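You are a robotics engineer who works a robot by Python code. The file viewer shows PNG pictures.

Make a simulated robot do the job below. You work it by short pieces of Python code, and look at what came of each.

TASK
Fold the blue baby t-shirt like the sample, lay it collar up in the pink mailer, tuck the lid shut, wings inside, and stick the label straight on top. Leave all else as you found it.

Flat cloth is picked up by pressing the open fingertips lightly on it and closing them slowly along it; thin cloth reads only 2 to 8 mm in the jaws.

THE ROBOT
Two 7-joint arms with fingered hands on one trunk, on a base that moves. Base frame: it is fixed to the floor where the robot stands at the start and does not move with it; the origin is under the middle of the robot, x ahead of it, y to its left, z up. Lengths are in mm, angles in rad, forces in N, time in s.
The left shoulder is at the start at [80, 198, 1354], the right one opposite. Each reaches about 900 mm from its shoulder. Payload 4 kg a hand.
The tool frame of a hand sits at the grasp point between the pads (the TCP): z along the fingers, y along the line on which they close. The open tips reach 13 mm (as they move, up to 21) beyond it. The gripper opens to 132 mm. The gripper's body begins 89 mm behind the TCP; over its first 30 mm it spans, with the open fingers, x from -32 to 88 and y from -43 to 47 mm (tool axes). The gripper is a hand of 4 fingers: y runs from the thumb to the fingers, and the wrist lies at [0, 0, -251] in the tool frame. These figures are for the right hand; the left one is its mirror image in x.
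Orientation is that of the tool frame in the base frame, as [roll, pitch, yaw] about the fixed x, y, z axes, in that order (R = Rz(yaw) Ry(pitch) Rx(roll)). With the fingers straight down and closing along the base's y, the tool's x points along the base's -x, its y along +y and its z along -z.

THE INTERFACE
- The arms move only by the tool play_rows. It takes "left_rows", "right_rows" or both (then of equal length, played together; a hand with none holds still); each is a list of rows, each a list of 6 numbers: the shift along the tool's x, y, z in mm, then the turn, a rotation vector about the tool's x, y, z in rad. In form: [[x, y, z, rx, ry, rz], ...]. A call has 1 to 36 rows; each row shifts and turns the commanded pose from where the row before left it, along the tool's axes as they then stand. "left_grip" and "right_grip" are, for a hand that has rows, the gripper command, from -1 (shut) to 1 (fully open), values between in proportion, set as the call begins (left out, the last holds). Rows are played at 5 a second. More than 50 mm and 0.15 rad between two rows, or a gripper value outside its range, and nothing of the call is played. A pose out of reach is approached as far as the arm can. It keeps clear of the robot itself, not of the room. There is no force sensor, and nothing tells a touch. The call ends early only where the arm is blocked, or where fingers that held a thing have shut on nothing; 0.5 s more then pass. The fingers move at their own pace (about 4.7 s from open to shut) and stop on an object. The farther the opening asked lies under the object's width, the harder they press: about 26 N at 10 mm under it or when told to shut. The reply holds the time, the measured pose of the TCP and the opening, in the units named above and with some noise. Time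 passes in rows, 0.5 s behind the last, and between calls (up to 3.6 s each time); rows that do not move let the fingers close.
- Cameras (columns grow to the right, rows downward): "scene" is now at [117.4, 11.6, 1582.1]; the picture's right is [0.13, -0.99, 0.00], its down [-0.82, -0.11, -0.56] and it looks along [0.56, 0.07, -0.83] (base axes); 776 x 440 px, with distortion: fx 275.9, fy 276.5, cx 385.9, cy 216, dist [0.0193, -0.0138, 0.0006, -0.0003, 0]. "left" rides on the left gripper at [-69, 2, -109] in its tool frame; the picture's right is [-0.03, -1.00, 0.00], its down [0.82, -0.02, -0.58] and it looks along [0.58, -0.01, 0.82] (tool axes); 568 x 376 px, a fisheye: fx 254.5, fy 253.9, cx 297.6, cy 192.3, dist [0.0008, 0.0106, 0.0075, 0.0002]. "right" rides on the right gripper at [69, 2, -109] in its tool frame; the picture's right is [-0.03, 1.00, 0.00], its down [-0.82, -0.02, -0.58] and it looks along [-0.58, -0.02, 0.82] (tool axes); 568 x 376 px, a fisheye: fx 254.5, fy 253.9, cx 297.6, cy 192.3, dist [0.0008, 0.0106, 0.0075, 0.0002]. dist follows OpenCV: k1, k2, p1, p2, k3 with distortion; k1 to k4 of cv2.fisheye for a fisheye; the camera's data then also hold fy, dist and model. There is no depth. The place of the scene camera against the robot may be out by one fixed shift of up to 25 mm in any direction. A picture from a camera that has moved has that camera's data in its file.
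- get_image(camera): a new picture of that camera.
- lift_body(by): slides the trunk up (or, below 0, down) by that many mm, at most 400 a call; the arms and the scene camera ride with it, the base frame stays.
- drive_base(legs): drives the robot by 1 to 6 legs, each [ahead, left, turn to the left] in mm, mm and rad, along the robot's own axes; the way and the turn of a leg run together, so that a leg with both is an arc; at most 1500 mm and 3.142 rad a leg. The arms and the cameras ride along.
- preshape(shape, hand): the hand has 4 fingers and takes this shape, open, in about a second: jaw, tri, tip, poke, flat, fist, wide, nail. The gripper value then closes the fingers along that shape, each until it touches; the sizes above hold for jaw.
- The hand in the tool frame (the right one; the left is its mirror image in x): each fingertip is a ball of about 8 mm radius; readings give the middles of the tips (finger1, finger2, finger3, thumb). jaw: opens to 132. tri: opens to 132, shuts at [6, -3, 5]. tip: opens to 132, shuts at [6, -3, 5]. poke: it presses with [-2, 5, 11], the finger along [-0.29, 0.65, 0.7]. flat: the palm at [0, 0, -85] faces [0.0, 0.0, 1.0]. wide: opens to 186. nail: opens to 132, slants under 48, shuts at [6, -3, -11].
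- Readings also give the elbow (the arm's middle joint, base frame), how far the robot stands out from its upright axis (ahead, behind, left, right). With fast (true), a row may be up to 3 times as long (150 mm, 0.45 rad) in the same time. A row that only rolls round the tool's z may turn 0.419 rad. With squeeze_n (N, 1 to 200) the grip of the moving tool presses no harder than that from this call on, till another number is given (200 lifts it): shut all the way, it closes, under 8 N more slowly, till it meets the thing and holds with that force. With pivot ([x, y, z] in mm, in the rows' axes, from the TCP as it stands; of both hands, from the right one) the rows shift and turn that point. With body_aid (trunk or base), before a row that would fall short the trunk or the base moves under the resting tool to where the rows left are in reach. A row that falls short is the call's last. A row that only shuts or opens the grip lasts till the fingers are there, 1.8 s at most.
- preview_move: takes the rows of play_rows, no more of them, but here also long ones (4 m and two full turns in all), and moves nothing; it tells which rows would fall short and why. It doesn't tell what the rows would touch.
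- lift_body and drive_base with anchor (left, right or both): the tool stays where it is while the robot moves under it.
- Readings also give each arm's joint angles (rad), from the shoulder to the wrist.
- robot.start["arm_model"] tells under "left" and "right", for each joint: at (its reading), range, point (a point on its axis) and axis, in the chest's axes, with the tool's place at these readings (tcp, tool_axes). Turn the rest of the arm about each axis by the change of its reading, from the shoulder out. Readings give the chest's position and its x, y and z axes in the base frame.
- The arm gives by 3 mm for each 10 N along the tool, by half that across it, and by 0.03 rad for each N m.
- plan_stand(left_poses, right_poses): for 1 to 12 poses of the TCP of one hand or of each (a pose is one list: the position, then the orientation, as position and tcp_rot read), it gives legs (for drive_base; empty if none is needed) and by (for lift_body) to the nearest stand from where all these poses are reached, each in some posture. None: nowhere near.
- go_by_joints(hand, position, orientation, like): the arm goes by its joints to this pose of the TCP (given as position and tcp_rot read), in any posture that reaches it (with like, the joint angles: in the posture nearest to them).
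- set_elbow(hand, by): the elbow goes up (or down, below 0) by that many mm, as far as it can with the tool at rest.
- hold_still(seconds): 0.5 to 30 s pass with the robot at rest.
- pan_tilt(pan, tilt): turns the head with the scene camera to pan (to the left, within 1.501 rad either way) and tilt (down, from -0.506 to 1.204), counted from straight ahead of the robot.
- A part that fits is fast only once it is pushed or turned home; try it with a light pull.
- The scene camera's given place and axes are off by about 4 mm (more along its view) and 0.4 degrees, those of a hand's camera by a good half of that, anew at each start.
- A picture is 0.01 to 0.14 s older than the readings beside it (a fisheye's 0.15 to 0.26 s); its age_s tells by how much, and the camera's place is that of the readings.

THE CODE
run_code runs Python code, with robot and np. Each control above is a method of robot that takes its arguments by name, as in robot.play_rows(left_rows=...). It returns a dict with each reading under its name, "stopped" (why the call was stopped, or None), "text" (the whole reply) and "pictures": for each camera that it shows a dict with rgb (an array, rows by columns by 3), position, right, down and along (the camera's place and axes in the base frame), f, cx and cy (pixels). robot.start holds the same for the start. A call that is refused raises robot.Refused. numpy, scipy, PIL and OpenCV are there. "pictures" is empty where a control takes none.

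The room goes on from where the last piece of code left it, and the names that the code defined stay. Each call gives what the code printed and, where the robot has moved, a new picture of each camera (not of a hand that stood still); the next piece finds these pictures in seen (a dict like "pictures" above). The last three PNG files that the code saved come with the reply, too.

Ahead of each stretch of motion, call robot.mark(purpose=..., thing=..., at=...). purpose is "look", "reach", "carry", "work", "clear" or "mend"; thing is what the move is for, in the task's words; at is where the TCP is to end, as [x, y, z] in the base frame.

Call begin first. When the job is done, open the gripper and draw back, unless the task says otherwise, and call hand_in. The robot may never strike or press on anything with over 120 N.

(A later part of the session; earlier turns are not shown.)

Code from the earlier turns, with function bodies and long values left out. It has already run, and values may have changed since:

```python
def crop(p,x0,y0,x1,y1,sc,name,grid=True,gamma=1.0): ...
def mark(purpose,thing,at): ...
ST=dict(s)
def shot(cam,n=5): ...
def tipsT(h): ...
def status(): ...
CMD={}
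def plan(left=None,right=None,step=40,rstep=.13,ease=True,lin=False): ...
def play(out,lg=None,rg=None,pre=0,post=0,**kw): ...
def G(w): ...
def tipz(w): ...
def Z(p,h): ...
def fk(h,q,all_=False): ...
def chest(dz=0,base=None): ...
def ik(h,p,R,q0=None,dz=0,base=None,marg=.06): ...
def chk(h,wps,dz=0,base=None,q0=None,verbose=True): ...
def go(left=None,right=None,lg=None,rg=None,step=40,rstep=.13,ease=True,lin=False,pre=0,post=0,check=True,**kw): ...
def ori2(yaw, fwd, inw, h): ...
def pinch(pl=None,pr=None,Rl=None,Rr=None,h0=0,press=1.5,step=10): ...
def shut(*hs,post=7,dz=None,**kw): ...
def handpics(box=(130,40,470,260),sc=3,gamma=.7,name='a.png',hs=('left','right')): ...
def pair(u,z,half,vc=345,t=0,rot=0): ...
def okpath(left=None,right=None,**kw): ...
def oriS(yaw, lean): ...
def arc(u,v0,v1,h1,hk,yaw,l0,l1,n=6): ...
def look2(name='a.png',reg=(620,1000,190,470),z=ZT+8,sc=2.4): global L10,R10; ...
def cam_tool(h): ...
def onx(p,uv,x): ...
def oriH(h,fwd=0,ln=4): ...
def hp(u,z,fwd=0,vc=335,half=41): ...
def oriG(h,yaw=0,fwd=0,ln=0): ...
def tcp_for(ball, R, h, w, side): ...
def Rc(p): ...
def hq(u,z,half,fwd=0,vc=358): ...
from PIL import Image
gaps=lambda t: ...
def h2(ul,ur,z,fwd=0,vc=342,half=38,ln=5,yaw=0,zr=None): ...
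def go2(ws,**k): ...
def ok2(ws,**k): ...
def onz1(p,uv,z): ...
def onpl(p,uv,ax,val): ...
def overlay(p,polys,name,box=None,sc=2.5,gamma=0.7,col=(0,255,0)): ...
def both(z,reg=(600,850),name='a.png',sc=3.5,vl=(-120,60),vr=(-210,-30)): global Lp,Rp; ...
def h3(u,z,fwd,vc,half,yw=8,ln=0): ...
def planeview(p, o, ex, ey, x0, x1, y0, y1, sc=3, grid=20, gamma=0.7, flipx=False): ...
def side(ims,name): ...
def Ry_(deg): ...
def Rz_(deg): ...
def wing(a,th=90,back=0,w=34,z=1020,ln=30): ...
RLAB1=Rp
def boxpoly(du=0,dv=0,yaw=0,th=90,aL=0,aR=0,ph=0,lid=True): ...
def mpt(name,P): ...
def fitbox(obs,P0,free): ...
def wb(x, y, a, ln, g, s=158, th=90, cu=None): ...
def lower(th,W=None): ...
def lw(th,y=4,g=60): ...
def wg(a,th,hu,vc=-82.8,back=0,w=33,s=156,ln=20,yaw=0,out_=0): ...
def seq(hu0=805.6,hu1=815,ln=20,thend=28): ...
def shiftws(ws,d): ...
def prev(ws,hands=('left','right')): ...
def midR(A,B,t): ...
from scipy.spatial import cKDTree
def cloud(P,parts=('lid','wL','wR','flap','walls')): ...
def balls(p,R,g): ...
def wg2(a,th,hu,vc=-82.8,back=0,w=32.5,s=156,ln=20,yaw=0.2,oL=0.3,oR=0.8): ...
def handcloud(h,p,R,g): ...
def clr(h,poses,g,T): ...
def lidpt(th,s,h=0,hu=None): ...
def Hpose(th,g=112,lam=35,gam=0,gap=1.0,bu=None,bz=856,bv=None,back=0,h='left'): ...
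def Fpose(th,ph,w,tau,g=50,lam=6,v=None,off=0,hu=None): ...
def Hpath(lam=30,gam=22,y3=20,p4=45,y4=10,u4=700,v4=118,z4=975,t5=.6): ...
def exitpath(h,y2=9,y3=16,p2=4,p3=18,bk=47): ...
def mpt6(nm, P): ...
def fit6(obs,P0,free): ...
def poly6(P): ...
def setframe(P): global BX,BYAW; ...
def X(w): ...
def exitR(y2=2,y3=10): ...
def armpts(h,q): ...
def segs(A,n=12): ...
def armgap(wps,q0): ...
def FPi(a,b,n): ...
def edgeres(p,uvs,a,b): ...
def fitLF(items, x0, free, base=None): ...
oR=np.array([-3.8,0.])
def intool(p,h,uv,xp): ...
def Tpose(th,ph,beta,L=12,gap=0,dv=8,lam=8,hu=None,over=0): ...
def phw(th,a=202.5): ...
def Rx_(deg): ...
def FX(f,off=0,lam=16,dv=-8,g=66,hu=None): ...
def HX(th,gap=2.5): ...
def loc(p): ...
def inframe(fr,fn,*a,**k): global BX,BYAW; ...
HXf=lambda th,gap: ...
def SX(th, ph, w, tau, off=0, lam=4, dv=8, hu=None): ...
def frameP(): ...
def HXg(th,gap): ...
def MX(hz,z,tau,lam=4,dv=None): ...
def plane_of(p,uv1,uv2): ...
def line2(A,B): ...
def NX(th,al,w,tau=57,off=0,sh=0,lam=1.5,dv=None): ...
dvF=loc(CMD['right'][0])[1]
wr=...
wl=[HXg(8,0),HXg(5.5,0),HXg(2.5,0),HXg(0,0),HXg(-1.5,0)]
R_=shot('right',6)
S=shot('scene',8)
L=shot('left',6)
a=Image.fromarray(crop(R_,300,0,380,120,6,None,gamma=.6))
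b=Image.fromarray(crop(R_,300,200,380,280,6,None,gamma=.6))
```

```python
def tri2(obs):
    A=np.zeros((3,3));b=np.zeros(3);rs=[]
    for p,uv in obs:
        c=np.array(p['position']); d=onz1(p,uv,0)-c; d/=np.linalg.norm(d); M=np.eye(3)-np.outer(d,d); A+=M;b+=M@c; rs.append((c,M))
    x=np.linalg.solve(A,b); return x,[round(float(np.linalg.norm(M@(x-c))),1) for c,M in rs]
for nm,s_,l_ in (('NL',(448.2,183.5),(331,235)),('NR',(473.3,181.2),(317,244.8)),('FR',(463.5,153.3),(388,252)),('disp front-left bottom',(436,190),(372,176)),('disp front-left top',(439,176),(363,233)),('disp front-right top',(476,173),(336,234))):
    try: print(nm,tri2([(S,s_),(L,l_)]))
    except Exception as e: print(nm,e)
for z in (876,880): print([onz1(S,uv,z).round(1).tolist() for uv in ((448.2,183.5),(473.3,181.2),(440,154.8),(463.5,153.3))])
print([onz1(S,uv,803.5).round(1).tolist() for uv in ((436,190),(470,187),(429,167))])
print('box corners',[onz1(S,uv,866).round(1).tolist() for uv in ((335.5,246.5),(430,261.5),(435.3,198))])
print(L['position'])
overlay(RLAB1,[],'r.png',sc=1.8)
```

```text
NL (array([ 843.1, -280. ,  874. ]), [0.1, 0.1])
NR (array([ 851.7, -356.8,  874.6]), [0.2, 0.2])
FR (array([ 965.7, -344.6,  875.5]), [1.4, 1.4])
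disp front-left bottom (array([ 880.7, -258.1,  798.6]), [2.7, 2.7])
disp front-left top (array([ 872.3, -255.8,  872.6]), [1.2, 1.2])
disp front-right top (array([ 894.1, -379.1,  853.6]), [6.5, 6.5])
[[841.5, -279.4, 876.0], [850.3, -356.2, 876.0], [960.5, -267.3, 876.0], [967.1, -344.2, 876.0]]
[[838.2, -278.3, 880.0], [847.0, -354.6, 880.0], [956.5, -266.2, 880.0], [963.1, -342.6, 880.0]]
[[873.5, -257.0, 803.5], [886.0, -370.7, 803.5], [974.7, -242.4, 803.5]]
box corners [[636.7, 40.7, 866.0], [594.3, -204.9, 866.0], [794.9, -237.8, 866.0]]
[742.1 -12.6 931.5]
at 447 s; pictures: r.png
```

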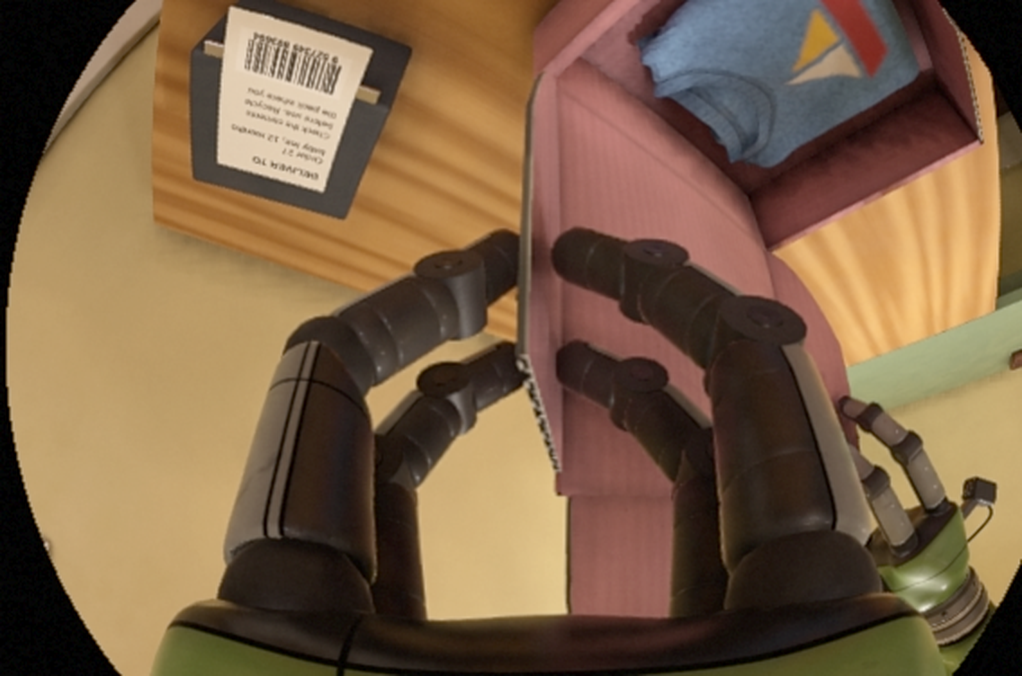

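```python
cFL,cFR,cBR=np.array([636.7,40.7]),np.array([594.3,-204.9]),np.array([794.9,-237.8])
yw=np.mean([np.degrees(np.arctan2(-(cFL-cFR)[0],(cFL-cFR)[1])),np.degrees(np.arctan2((cBR-cFR)[1],(cBR-cFR)[0]))]); ctr=(cFL+cBR)/2; print(yw,ctr)
PBc=np.array([ctr[0]-727.7,ctr[1]+77.5,yw,0,88,88,90]); T_=cKDTree(cloud(PBc))
LY=6.1; LE=np.array([847.4,-318.4,874.4]); lx=Rz_(LY)[:,0]
def LP(d,dz=0,tau=77,yaw=None):
    R=Rz_(LY if yaw is None else yaw)@oriH('right',tau,0)
    return (LE+d*lx+[0,0,dz]-5*R[:,2],R)
pre=LP(-26,3); g=LP(14)
p,R=CMD['right']
wr=[(np.array([610,-190,945.]),midR(R,pre[1],.3)),(np.array([700,-315,920.]),midR(R,pre[1],.75)),pre]
out=plan(right=wr)['right']; print(clr('right',out,24,T_))
P,rr=handcloud('right',*g,24); print('lowest',(P[:,2]-rr).min())
pl,Rl=CMD['left']; Q=Rz_(yw)
Rw=Rz_(yw+12)@oriH('left',6,14)
Hw=(np.array([ctr[0],ctr[1],867])+Q@np.array([62,45,70.]),Rw)
wl=[(pl+np.array([2,2,22.]),Rl),(pl+np.array([6,25,52.]),midR(Rl,Rw,.45)),Hw]
out=plan(left=wl)['left']; print(clr('left',out,120,T_))
print(okpath(left=wl,right=wr)[1][:200].split('\n')[0]); print(okpath(right=wr+[g])[1][:200].split('\n')[0])
chk('right',wr+[g]); chk('left',wl)
q,_,_=ik('right',*pre); print(armpts('right',q).round())
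```

```text
-9.554475022741526 [715.8 -98.6]
[42, 47, 48, 43, 45, 62, 74, 71, 65, 59, 60]
lowest 824.474445775115
[6, 33, 43, 46, 46]
right hand would fall short: row 6, 7, 8, 9, 10 (row 6: joint 5 at its end (1 is at the shoulder); short by 22.0 mm and 0.035 rad; another posture of the arm reaches the last pose; with body_aid the r
right hand would fall short: row 6, 7, 8, 9, 10 (row 6: joint 5 at its end (1 is at the shoulder); short by 22.0 mm and 0.035 rad; another posture of the arm reaches the last pose; with body_aid the r
right [ 610. -190.  945.] err 0 0.00 [-0.81, -0.95, 0.61, 2.19, 1.96, 1.36, 0.58]
right [ 700. -315.  920.] err 22 0.10 [-0.02, -1.09, 0.96, 1.67, 2.8, 0.34, 0.16]
right [ 816.7 -321.7  878.5] err 0 0.00 [0.23, -0.83, 1.57, 0.46, 2.05, -0.4, 1.2]
right [ 856.5 -317.4  875.5] err 0 0.00 [0.19, -0.63, 1.47, 0.37, 2.04, -0.36, 1.19]
left [ 766.7 -126.1  898.5] err 0 0.00 [-0.21, 0.2, 0.53, 1.22, 1.31, -2.13, -1.79]
left [ 770.7 -103.1  928.5] err 0 0.00 [-0.23, 0.22, 0.62, 1.22, 1.3, -2.36, -1.71]
left [784.4 -64.5 937. ] err 0 0.00 [-0.25, 0.26, 0.63, 1.22, 1.21, -2.51, -1.78]
[[ 294. -283. 1393.]
 [ 294. -283. 1293.]
 [ 173. -255. 1180.]
 [ 310. -287. 1081.]
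 [ 385. -304. 1012.]
 [ 573. -348.  935.]
 [ 641. -340.  919.]
 [ 817. -322.  879.]]
at 449 s; pictures: scene
```

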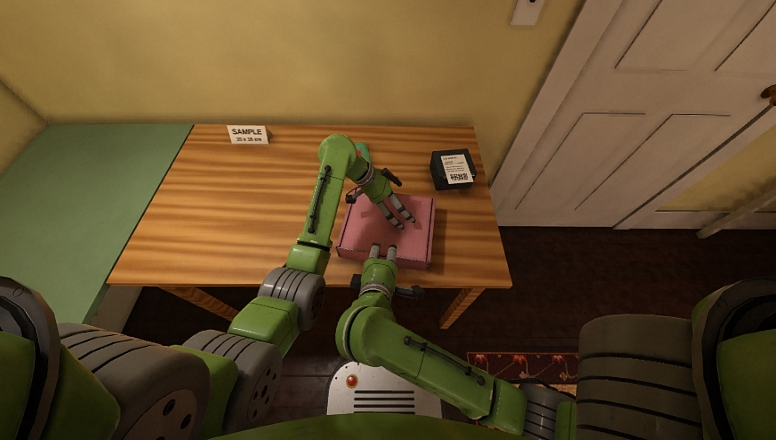

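```python
def rpath(tau,gam,v2=-290,z2=925):
    pre=LP(-26,3,tau,LY+gam); g=LP(13.5,0,tau,LY+gam); p,R=CMD['right']
    return [(np.array([610,-180,945.]),midR(R,pre[1],.25)),(np.array([710,v2,z2]),midR(R,pre[1],.6)),pre],g
for tau,gam in ((77,-8),(77,-14),(72,-8),(72,-14),(68,-10),(77,-22),(82,-14)):
    wr,g=rpath(tau,gam)
    out=plan(right=wr+[g])['right']
    t=okpath(right=wr+[g])[1][:110].split('\n')[0]
    q=None
    for w_ in out: q,a,b=ik('right',*w_,q)
    print(tau,gam,min(clr('right',out,24,T_)),t,np.round(q,2).tolist())
```

```text
77 -8 38 right hand would fall short: row 8, 9 (row 8: joint 5 at its end (1 is at the shoulder); short by 9.0 mm and 0 [0.08, -0.65, 1.39, 0.52, 2.66, -0.11, 0.52]
77 -14 38 every row is in reach [-0.0, -0.24, 0.35, 1.47, 2.53, 0.31, 0.47]
72 -8 40 right hand would fall short: row 9, 10 (row 9: joint 5 at its end (1 is at the shoulder); short by 30.0 mm and [0.0, 0.14, -0.39, 1.93, 2.8, 0.49, 0.08]
72 -14 40 every row is in reach [0.0, -0.26, 0.42, 1.47, 2.68, 0.46, 0.24]
68 -10 41 right hand would fall short: row 10 (row 10: joint 5 at its end (1 is at the shoulder); short by 29.0 mm and 0 [0.01, 0.07, -0.21, 1.88, 2.8, 0.65, -0.0]
77 -22 22 every row is in reach [-0.11, -0.19, 0.29, 1.47, 2.01, 0.52, 0.91]
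82 -14 36 every row is in reach [-0.0, -0.13, 0.12, 1.54, 2.15, 0.2, 0.91]
at 453 s; pictures: scene
```

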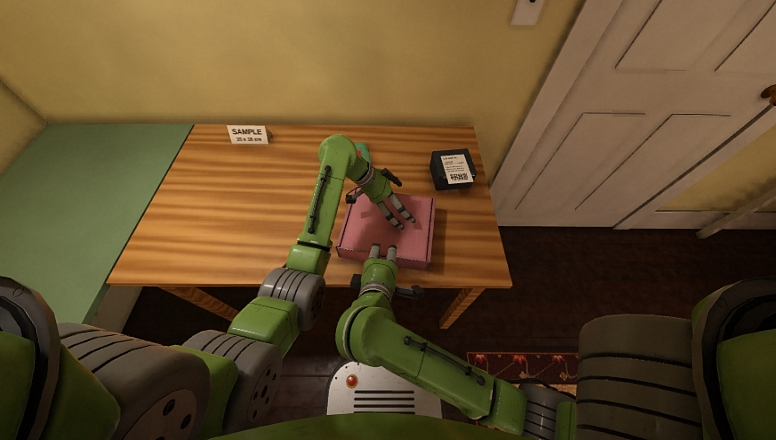

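```python
BXc=np.array([ctr[0],ctr[1],866.5]); Qc=Rz_(yw)
def PL(x,y,z,ln=35,fwd=0,gam=0):
    # left hand shut, lower pair of balls centred at (x,y) on the lid, ball bottom z above it
    R=Qc@Rz_(gam)@oriH('left',fwd,ln); bl=balls(np.zeros(3),R,-3); lo=bl[np.argsort(bl[:,2])[:2]].mean(0)
    return (BXc+Qc@np.array([x,y,z+8.])-lo,R)
GAM,TAU=-14,79
def PR(slope,psi,h=0,x=0,y=0,d=13.5):
    # label's far edge h above the lid, label sloping down to it; hand pitched down by psi
    far=np.array([x+59,y,h]); pin=far+(118-d)*np.array([-np.cos(np.radians(slope)),0,np.sin(np.radians(slope))])
    R=Qc@Ry_(slope)@Rz_(GAM)@Ry_(psi-slope)@oriH('right',90,0)
    return (BXc+Qc@pin-5*R[:,2],R)
wr,g=rpath(TAU,GAM)
seqR=wr+[g,(g[0]+np.array([-10,0,6.]),g[1]),(g[0]+np.array([-70,-5,45.]),g[1]),(np.array([700,-200,965.]),midR(g[1],PR(20,30)[1],.5)),PR(20,30,25),PR(20,30,0),PR(14,33,0)]
print(okpath(right=seqR)[1][:200].split('\n')[0]); ok_,qR=chk('right',seqR)
for ln in (30,40):
    Hw=PL(45,25,45,ln)
    wl=[(pl+np.array([2,2,22.]),Rl),(pl+np.array([4,22,48.]),midR(Rl,Hw[1],.45)),Hw,PL(45,0,0,ln)]
    print(okpath(left=wl)[1][:200].split('\n')[0]); ok_,q=chk('left',wl,verbose=False); AL=armpts('left',q); print(AL[3].round(),np.round(q,2),armgap(seqR[-3:],qR)[0])
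    P,rr=handcloud('left',*wl[-1],0); print('left cam over lid',(P[-6:,2]-rr[-6:]).min()-866.5)
P,rr=handcloud('right',*PR(14,33,0),8); print('right clr',(T_.query(P)[0]-rr).min())
```

```text
right hand would fall short: row 20, 21 (row 20: the arm would meet the other arm; short by 21.0 mm and 0.035 rad; the last pose is in reach with the trunk moved by -100.0 mm; with body_aid the robot 
right [ 610. -180.  945.] err 0 0.00 [-0.91, -0.9, 0.66, 2.11, 1.82, 1.56, 0.57]
right [ 710. -290.  925.] err 0 0.00 [-0.13, -0.78, 0.56, 1.97, 2.52, 0.71, 0.3]
right [ 816.7 -320.5  878.4] err 0 0.00 [0.01, -0.36, 0.33, 1.58, 2.47, 0.25, 0.56]
right [ 856.  -316.3  875.4] err 0 0.00 [-0.0, -0.22, 0.29, 1.48, 2.41, 0.26, 0.61]
right [ 846.  -316.3  881.4] err 0 0.00 [-0.0, -0.26, 0.32, 1.51, 2.45, 0.27, 0.57]
right [ 786.  -321.3  920.4] err 0 0.00 [0.02, -0.54, 0.49, 1.71, 2.64, 0.35, 0.33]
right [ 700. -200.  965.] err 0 0.00 [-0.69, -0.6, 0.55, 1.96, 1.75, 1.4, 0.57]
right [673.2 -90.2 929.7] err 0 0.00 [-1.01, -0.29, 0.61, 1.59, 1.42, 2.01, 0.45]
right [673.2 -90.2 904.7] err 0 0.00 [-1.01, -0.28, 0.56, 1.56, 1.45, 1.96, 0.54]
right [670.2 -89.7 894.5] err 0 0.00 [-1.0, -0.28, 0.56, 1.57, 1.51, 1.97, 0.55]
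every row is in reach
[ 486.   69. 1038.] [-0.2  0.3  0.4  1.1  1.4 -2.3 -2.1] [68, 67, 69]
left cam over lid 58.916384254774584
every row is in reach
[ 485.   85. 1034.] [-0.1  0.3  0.4  1.1  1.5 -2.3 -2.2] [83, 81, 84]
left cam over lid 40.24794004276691
right clr -3.415325446468797
at 455 s; pictures: scene
```

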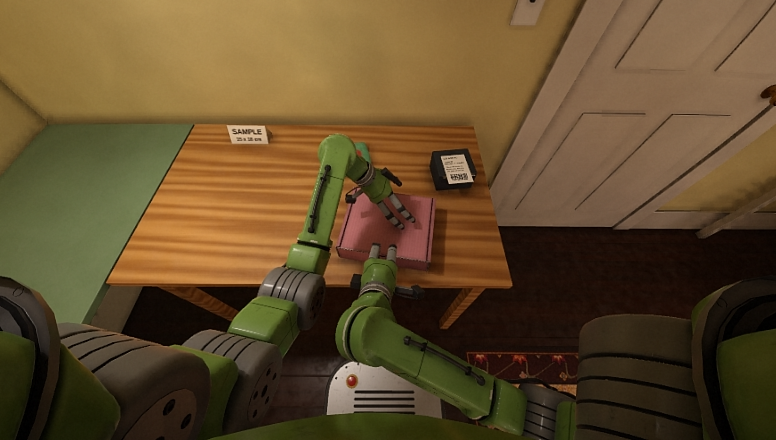

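```python
wr,g=rpath(TAU,GAM)
Hw=PL(50,55,55,35)
wl=[(pl+np.array([2,2,24.]),Rl),(pl+np.array([4,25,55.]),midR(Rl,Hw[1],.45)),Hw]
out=plan(wl,wr,step=30)
print(clr('left',out['left'],np.maximum(0,120-5.6*np.arange(len(out['left']))),T_))
mark('reach','label',wr[-1][0])
r0=go(left=[wl[0]],step=14)
print([loc(b).tolist() for b in tipsT('left')])
R_=shot('right',3); crop(R_,300,0,380,120,6,'l.png',gamma=.6)
r=go(left=wl[1:],right=wr,lg=-1,rg=G(22),step=30)
R_=shot('right',6); S=shot('scene',6)
LC=lambda yaw=LY,e=LE:[[e+Rz_(yaw)@np.array(q_) for q_ in ((0,38.5,0),(118,38.5,0),(118,-38.5,0),(0,-38.5,0),(0,38.5,0))]]
overlay(R_,LC(),'r.png',sc=1.8,gamma=.7); overlay(S,LC(),'s.png',box=(320,130,500,290),sc=5)
status(); print(np.round(ST['right_fingertips'],1).tolist())
```

```text
[-2, -1, 1, 7, 13, 21, 28, 34, 39, 43, 47, 51, 53, 55]
left [ 768.7 -126.1  902.5] err [ 2. -0.  2.] rot err 0.005 w 119.9
[[-114.3, -31.1, 26.2], [-101.1, -57.3, 47.5], [24.3, -8.4, 36.1], [11.8, 19.0, 16.3]]
left [773.7 -65.3 945.2] err [ 1.5 -0.7  1.6] rot err 0.004 w 41.0
right [ 816.7 -321.7  877.5] err [ 0.  -1.2 -0.9] rot err 0.004 w 23.2
left [773.7 -65.3 945.2] x [-0.14, -0.81, 0.58] z [-0.09, -0.57, -0.82] w 41.0 jaw q [-0.07, 0.3, 0.66, 1.02, 1.69, -2.55, -1.95]
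right [ 816.7 -321.7  877.5] x [-0.14, -0.99, -0.0] z [0.97, -0.13, -0.19] w 23.2 jaw q [0.02, -0.36, 0.33, 1.59, 2.49, 0.24, 0.54]
base [213.1 -85.7] -0.002 chest z 1291.4 t 460.3
[[17.8, 20.0, 4.9], [-18.3, 19.3, 5.6], [-17.6, -18.8, 4.9], [17.6, -19.2, 5.3]]
at 461 s; pictures: scene, right, left, l.png, r.png, s.png
```

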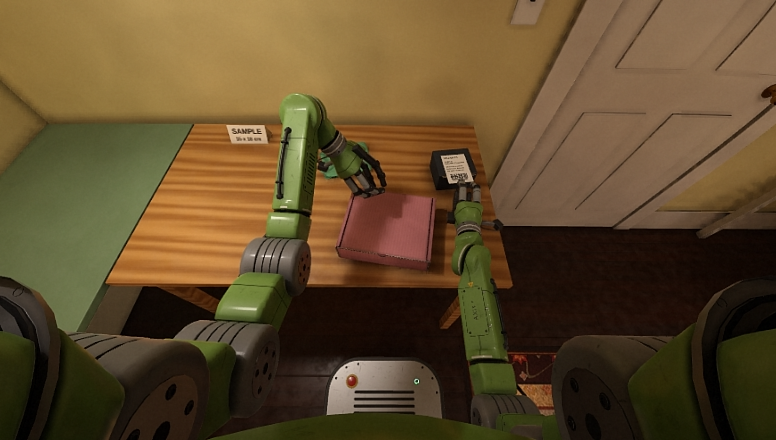

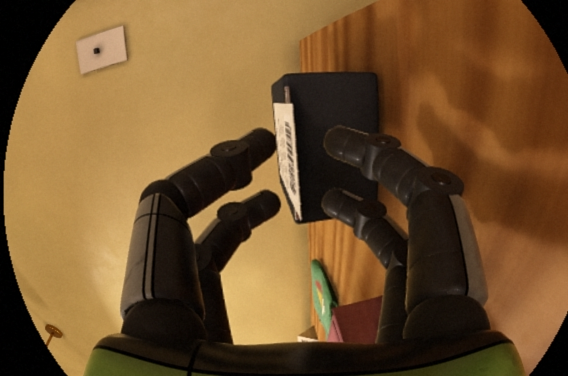

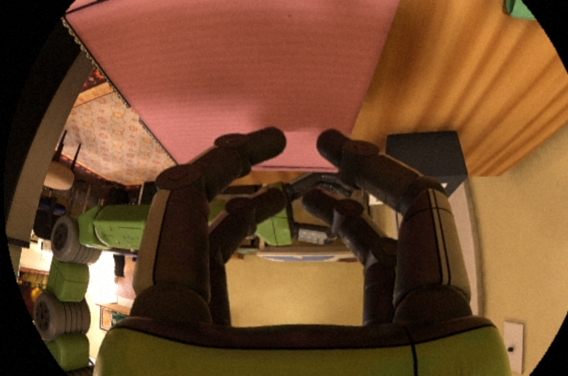

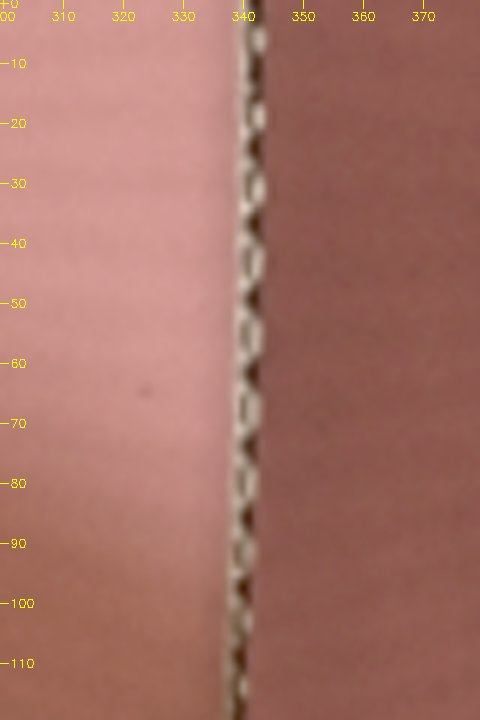

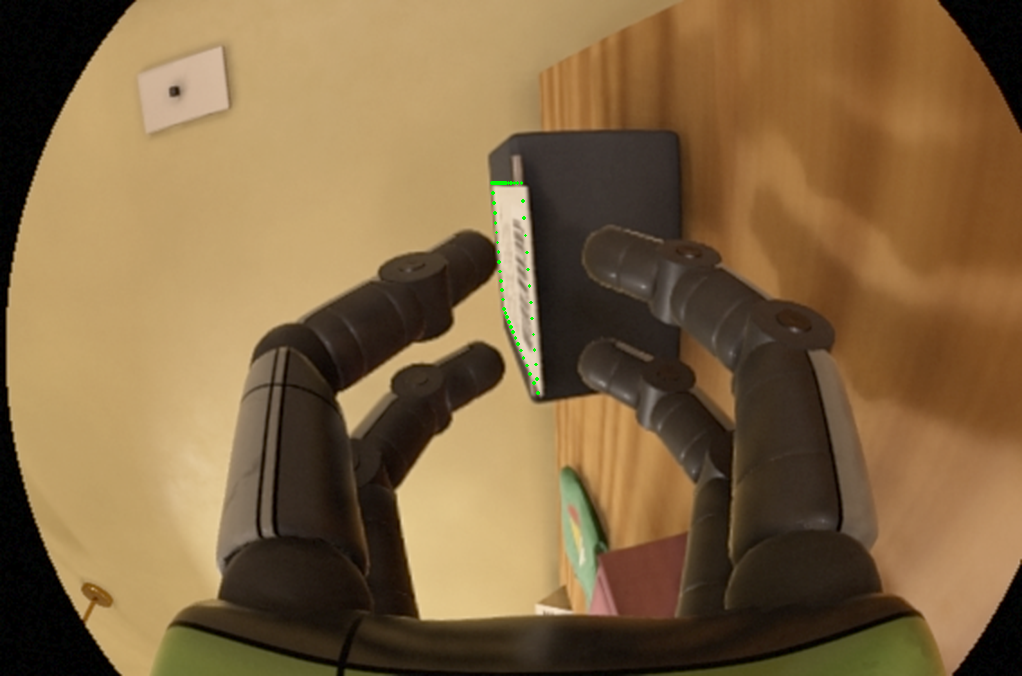

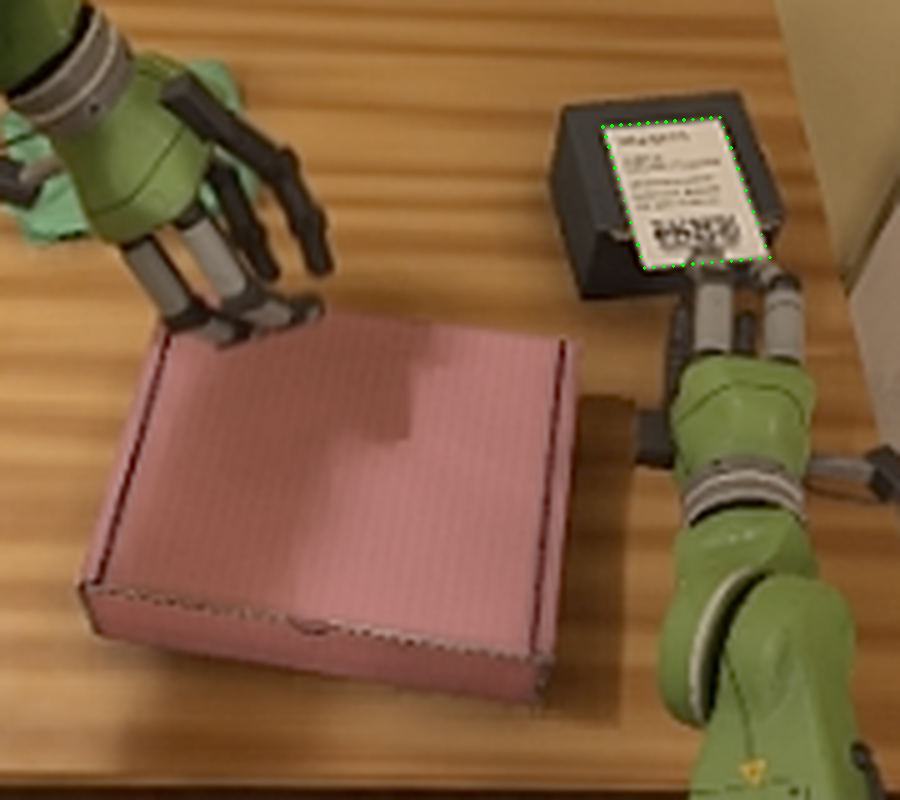

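```python
g=LP(13,1.3,TAU,LY+GAM); g=(g[0]+np.array([0,1.,0]),g[1])
mark('reach','label',g[0])
r=go(right=[g],rg=G(14),step=12,post=1)
R_=shot('right',5); S=shot('scene',4)
overlay(R_,LC(),'r.png',box=(200,50,400,280),sc=4,gamma=.6)
print(np.round(ST['right_fingertips'],1).tolist(), [(Rz_(-LY)@(b-LE)).round(1).tolist() for b in tipsT('right')], ST['left_width'])
```

```text
right [ 855.1 -315.9  876.5] err [-0.4 -0.5 -0.2] rot err 0.008 w 13.8
[[17.9, 15.4, 5.3], [-17.4, 18.2, 6.5], [-18.3, -15.0, 4.5], [18.2, -15.1, 5.8]] [[5.9, -16.2, -14.1], [15.1, 18.0, -16.9], [19.3, 17.7, 16.1], [11.7, -18.1, 15.8]] 0.0
at 463 s; pictures: scene, right, left, r.png
```

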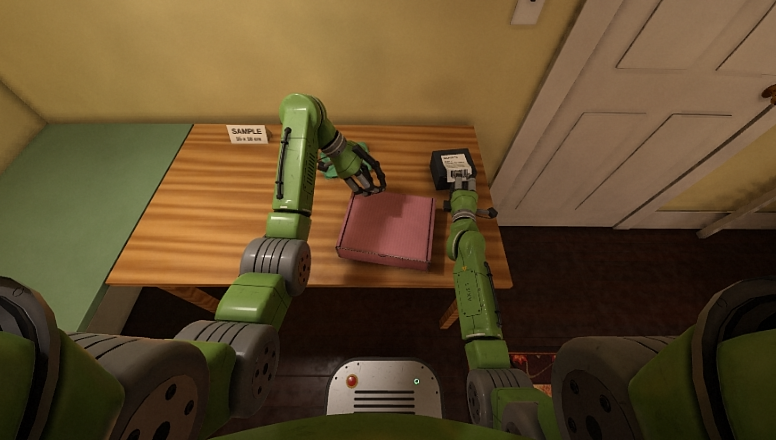

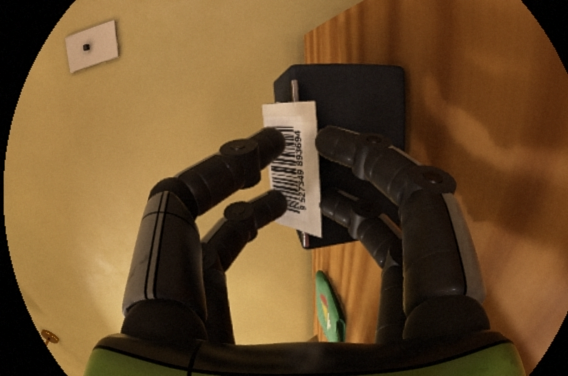

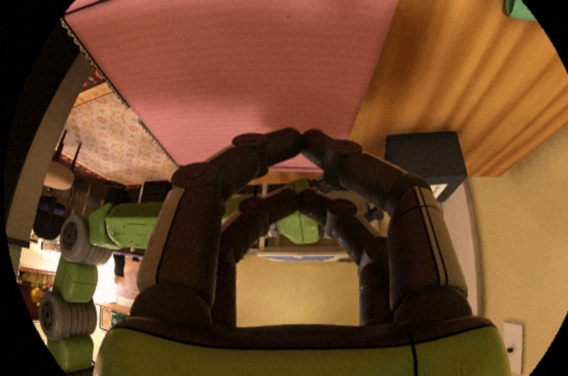

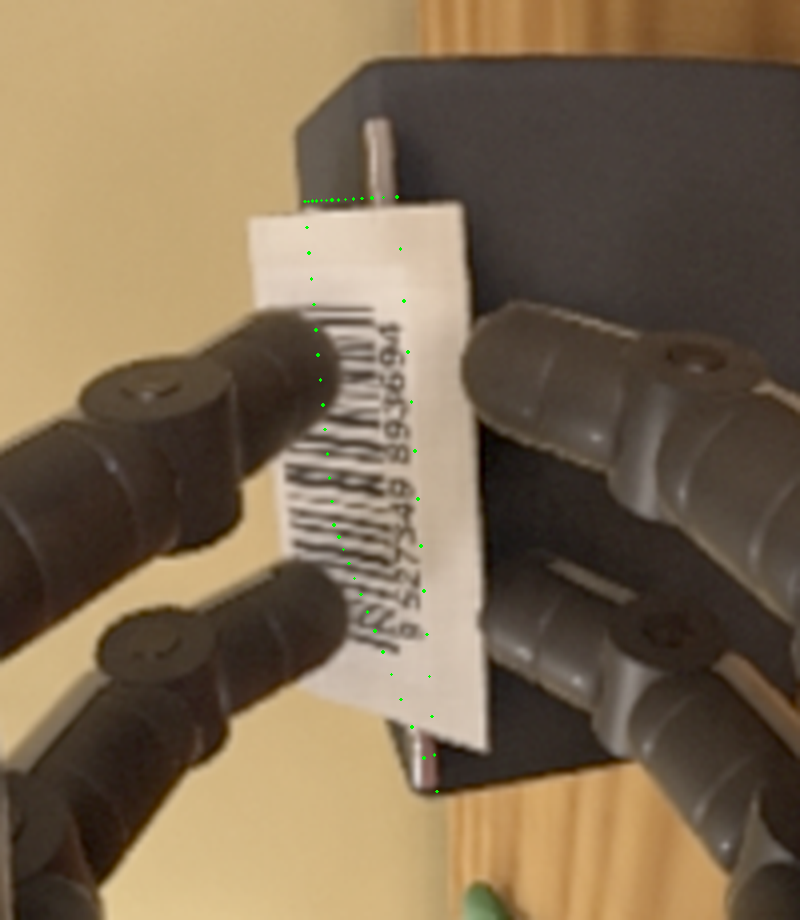

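```python
S=shot('scene',8); L=shot('left',6); R2=shot('right',5)
crop(S,420,140,490,210,13,'s.png',gamma=.7); crop(L,300,120,480,260,5.5,'l.png',gamma=.55)
overlay(R2,LC(),'r.png',box=(200,50,400,280),sc=4,gamma=.6)
print(np.round(ST['right_fingertips'],1).tolist())
for uv in ((316,101),(322,237),(262,104)):
    print(uv,[(Rz_(-LY)@(onz1(R2,np.array(uv)+oR,z)-LE)).round(1).tolist() for z in (864,868,872,880,884)])
```

```text
[[17.9, 15.4, 5.3], [-17.4, 18.2, 6.5], [-18.3, -15.0, 4.5], [18.2, -15.1, 5.8]]
(316, 101) [[18.8, -36.7, -10.4], [1.4, -37.1, -6.4], [-15.9, -37.4, -2.4], [-50.7, -38.0, 5.6], [-68.1, -38.3, 9.6]]
(322, 237) [[21.8, 46.6, -10.4], [4.0, 35.4, -6.4], [-13.7, 24.1, -2.4], [-49.3, 1.6, 5.6], [-67.1, -9.6, 9.6]]
(262, 104) [[1553.4, -19.0, -10.4], [1334.8, -21.6, -6.4], [1116.1, -24.3, -2.4], [678.9, -29.6, 5.6], [460.2, -32.2, 9.6]]
at 463 s; pictures: s.png, l.png, r.png
```

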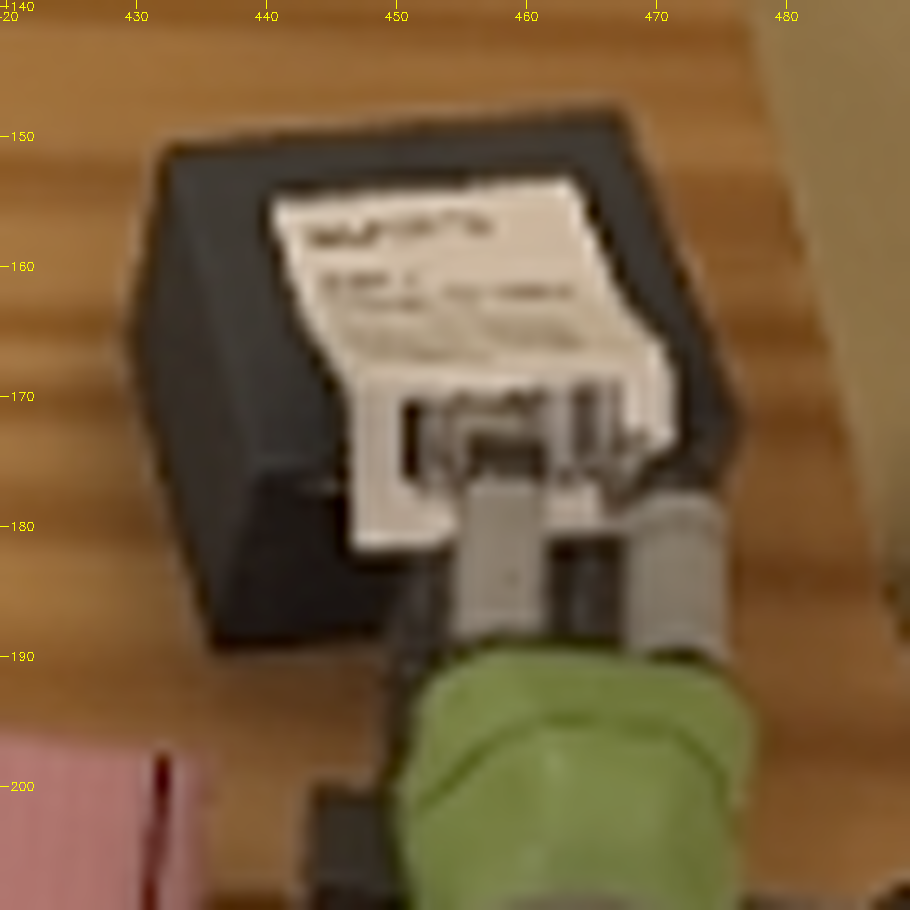

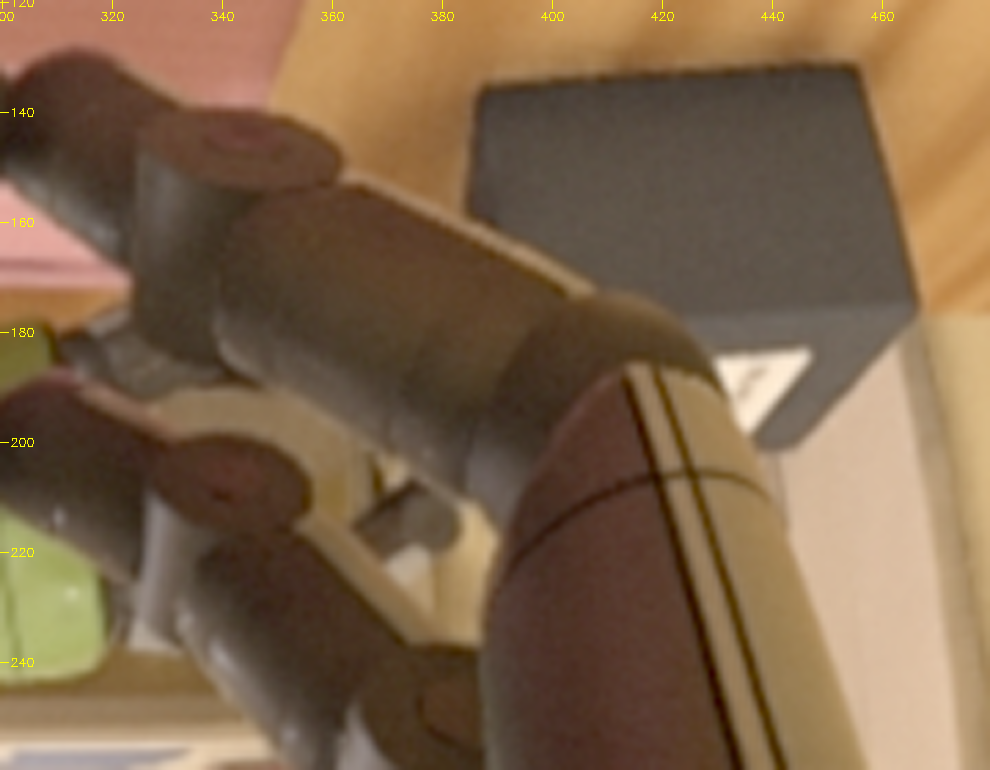

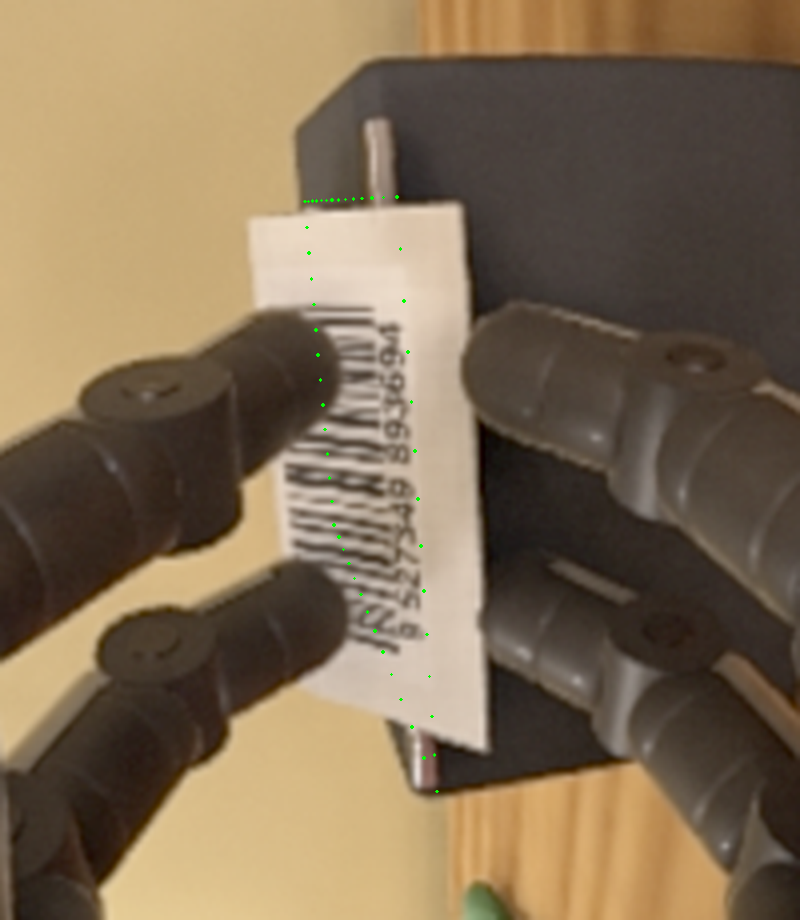

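```python
p,R=CMD['right']
mark('mend','label',p-11*lx)
r=go(right=[(p-11*lx+np.array([0,0,-2.5]),R)],step=4,post=1)
R_=shot('right',5); S=shot('scene',6)
overlay(R_,LC(),'r.png',box=(200,50,400,280),sc=4,gamma=.6); crop(S,420,140,490,210,13,'s.png',gamma=.7)
print(np.round(ST['right_fingertips'],1).tolist(), [(Rz_(-LY)@(b-LE)).round(1).tolist() for b in tipsT('right')])
```

```text
right [ 844.4 -317.2  873.9] err [-0.1 -0.7 -0.3] rot err 0.008 w 13.8
[[17.9, 15.4, 5.3], [-17.7, 15.2, 5.3], [-18.3, -15.0, 4.5], [18.2, -15.1, 5.8]] [[-4.9, -16.3, -16.7], [3.8, 18.2, -16.3], [8.5, 17.5, 13.5], [0.9, -18.2, 13.2]]
at 464 s; pictures: scene, right, r.png, s.png
```

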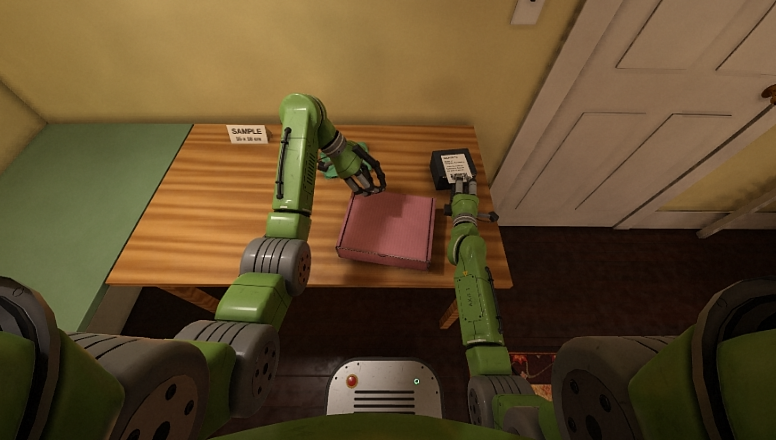

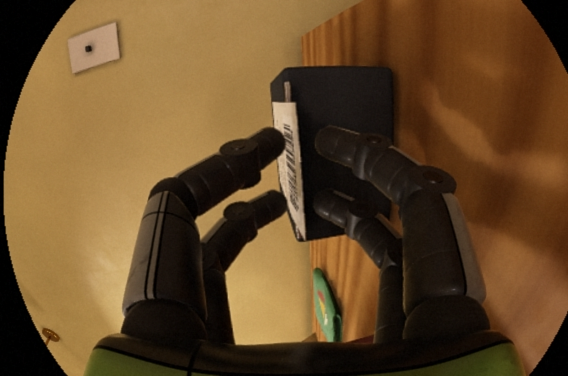

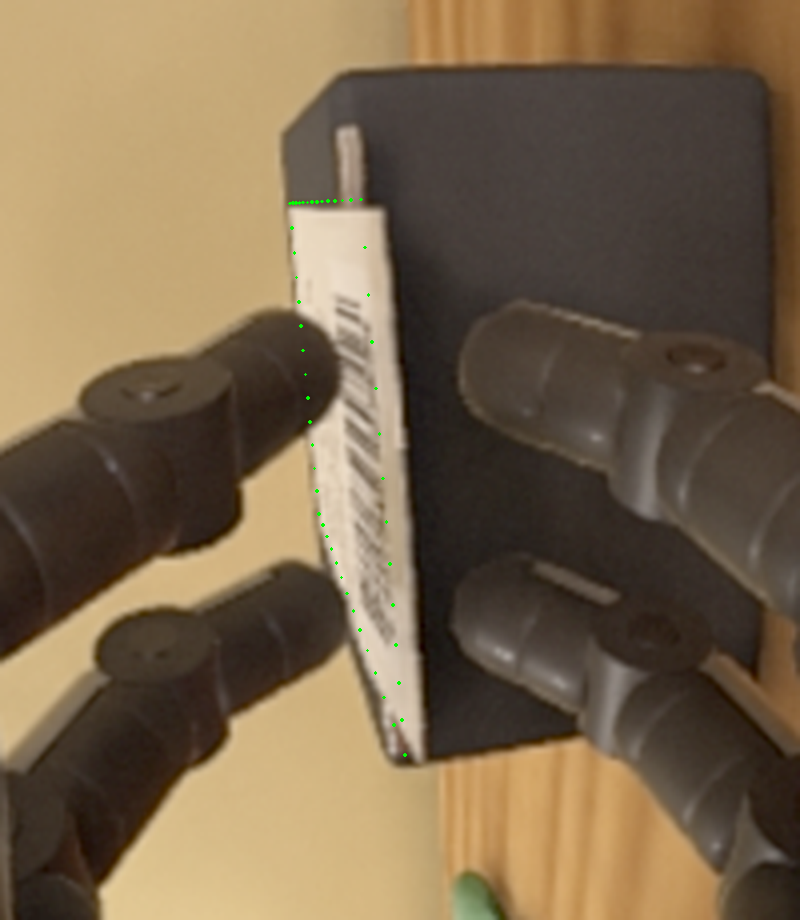

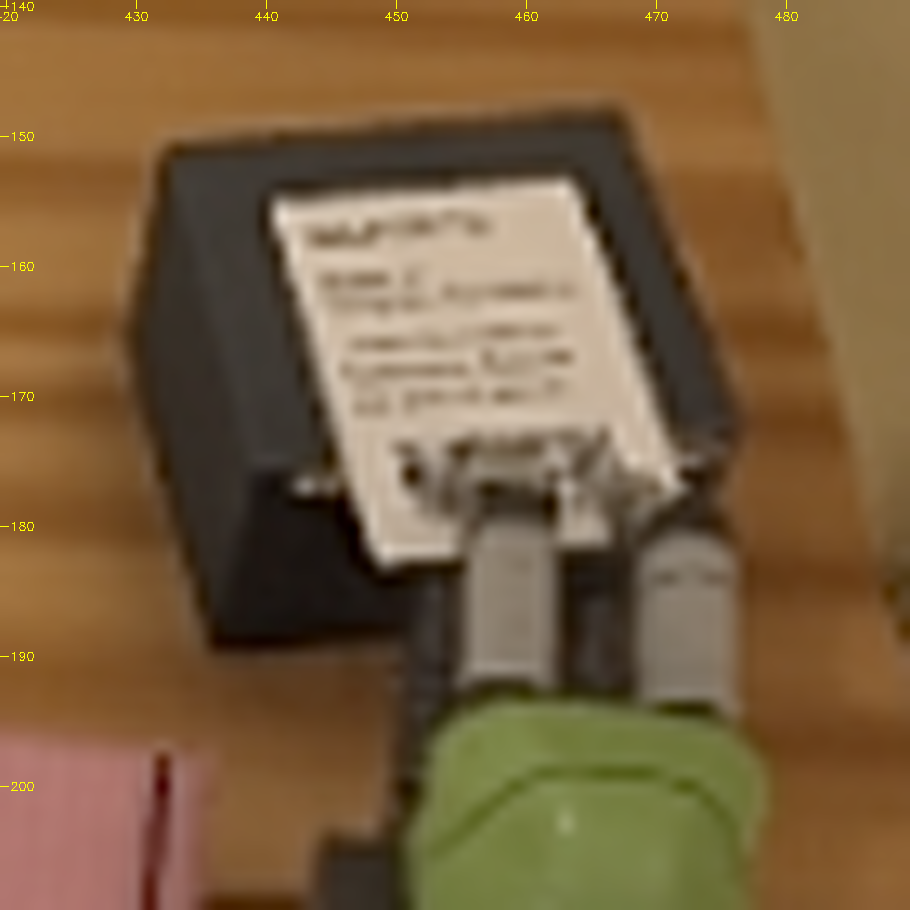

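```python
p,R=CMD['right']
mark('reach','label',p+12*lx)
r=go(right=[(p+12*lx,R)],step=3,post=1)
R_=shot('right',5)
overlay(R_,LC(),'r.png',box=(200,50,400,280),sc=4,gamma=.6)
print(np.round(ST['right_fingertips'],1).tolist(), [(Rz_(-LY)@(b-LE)).round(1).tolist() for b in tipsT('right')])
```

```text
right [ 856.6 -315.9  873.5] err [ 0.2 -0.7 -0.7] rot err 0.008 w 13.8
[[17.9, 15.4, 5.3], [-17.7, 15.2, 5.3], [-18.3, -15.0, 4.5], [18.2, -15.1, 5.8]] [[7.4, -16.4, -17.1], [16.1, 18.2, -16.7], [20.8, 17.5, 13.1], [13.2, -18.3, 12.8]]
at 466 s; pictures: scene, right, r.png
```

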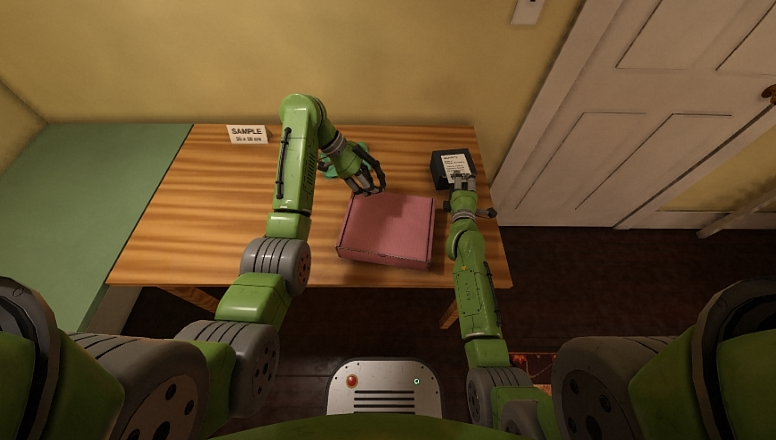

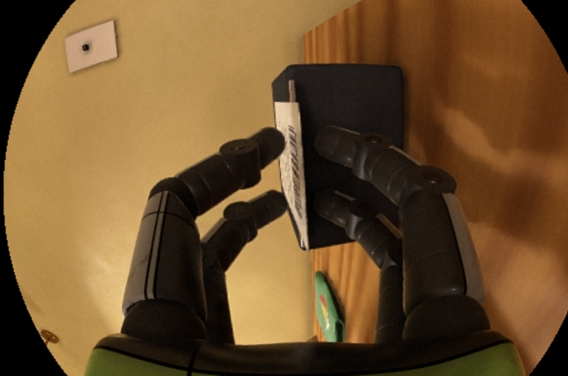

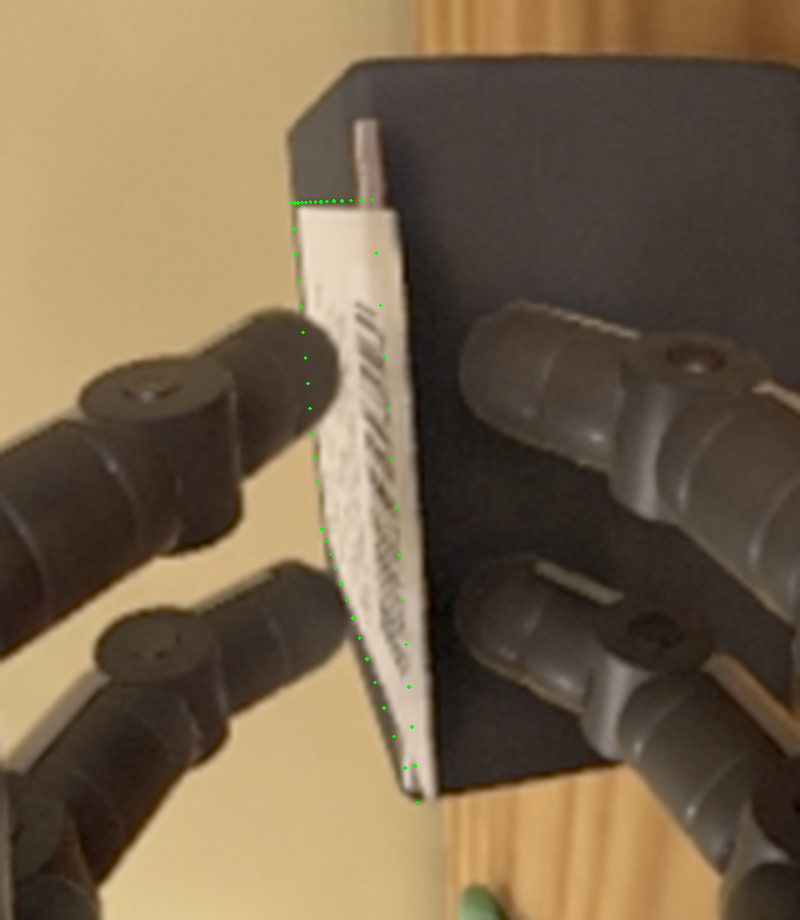

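```python
p,R=CMD['right']; w_=(p+np.array([0,0,1.2]),R)
mark('reach','label',w_[0])
r=play({'right':[w_]*5},rg=-1,squeeze_n=14)
R_=shot('right',5); S=shot('scene',6)
overlay(R_,LC(),'r.png',box=(200,50,400,280),sc=4,gamma=.6); crop(S,420,140,490,210,13,'s.png',gamma=.7)
print(np.round(ST['right_fingertips'],1).tolist(), [(Rz_(-LY)@(b-LE)).round(1).tolist() for b in tipsT('right')])
```

```text
right [ 857.4 -316.2  875.4] err [ 0.9 -1.   0. ] rot err 0.009 w 0.0
[[17.7, 5.9, 5.4], [-17.7, 5.0, 4.1], [-17.5, -5.4, 3.9], [17.8, -5.2, 4.9]] [[10.0, -17.1, -5.8], [17.5, 17.5, -4.6], [19.0, 16.9, 5.6], [11.4, -17.6, 5.2]]
at 467 s; pictures: scene, right, r.png, s.png
```

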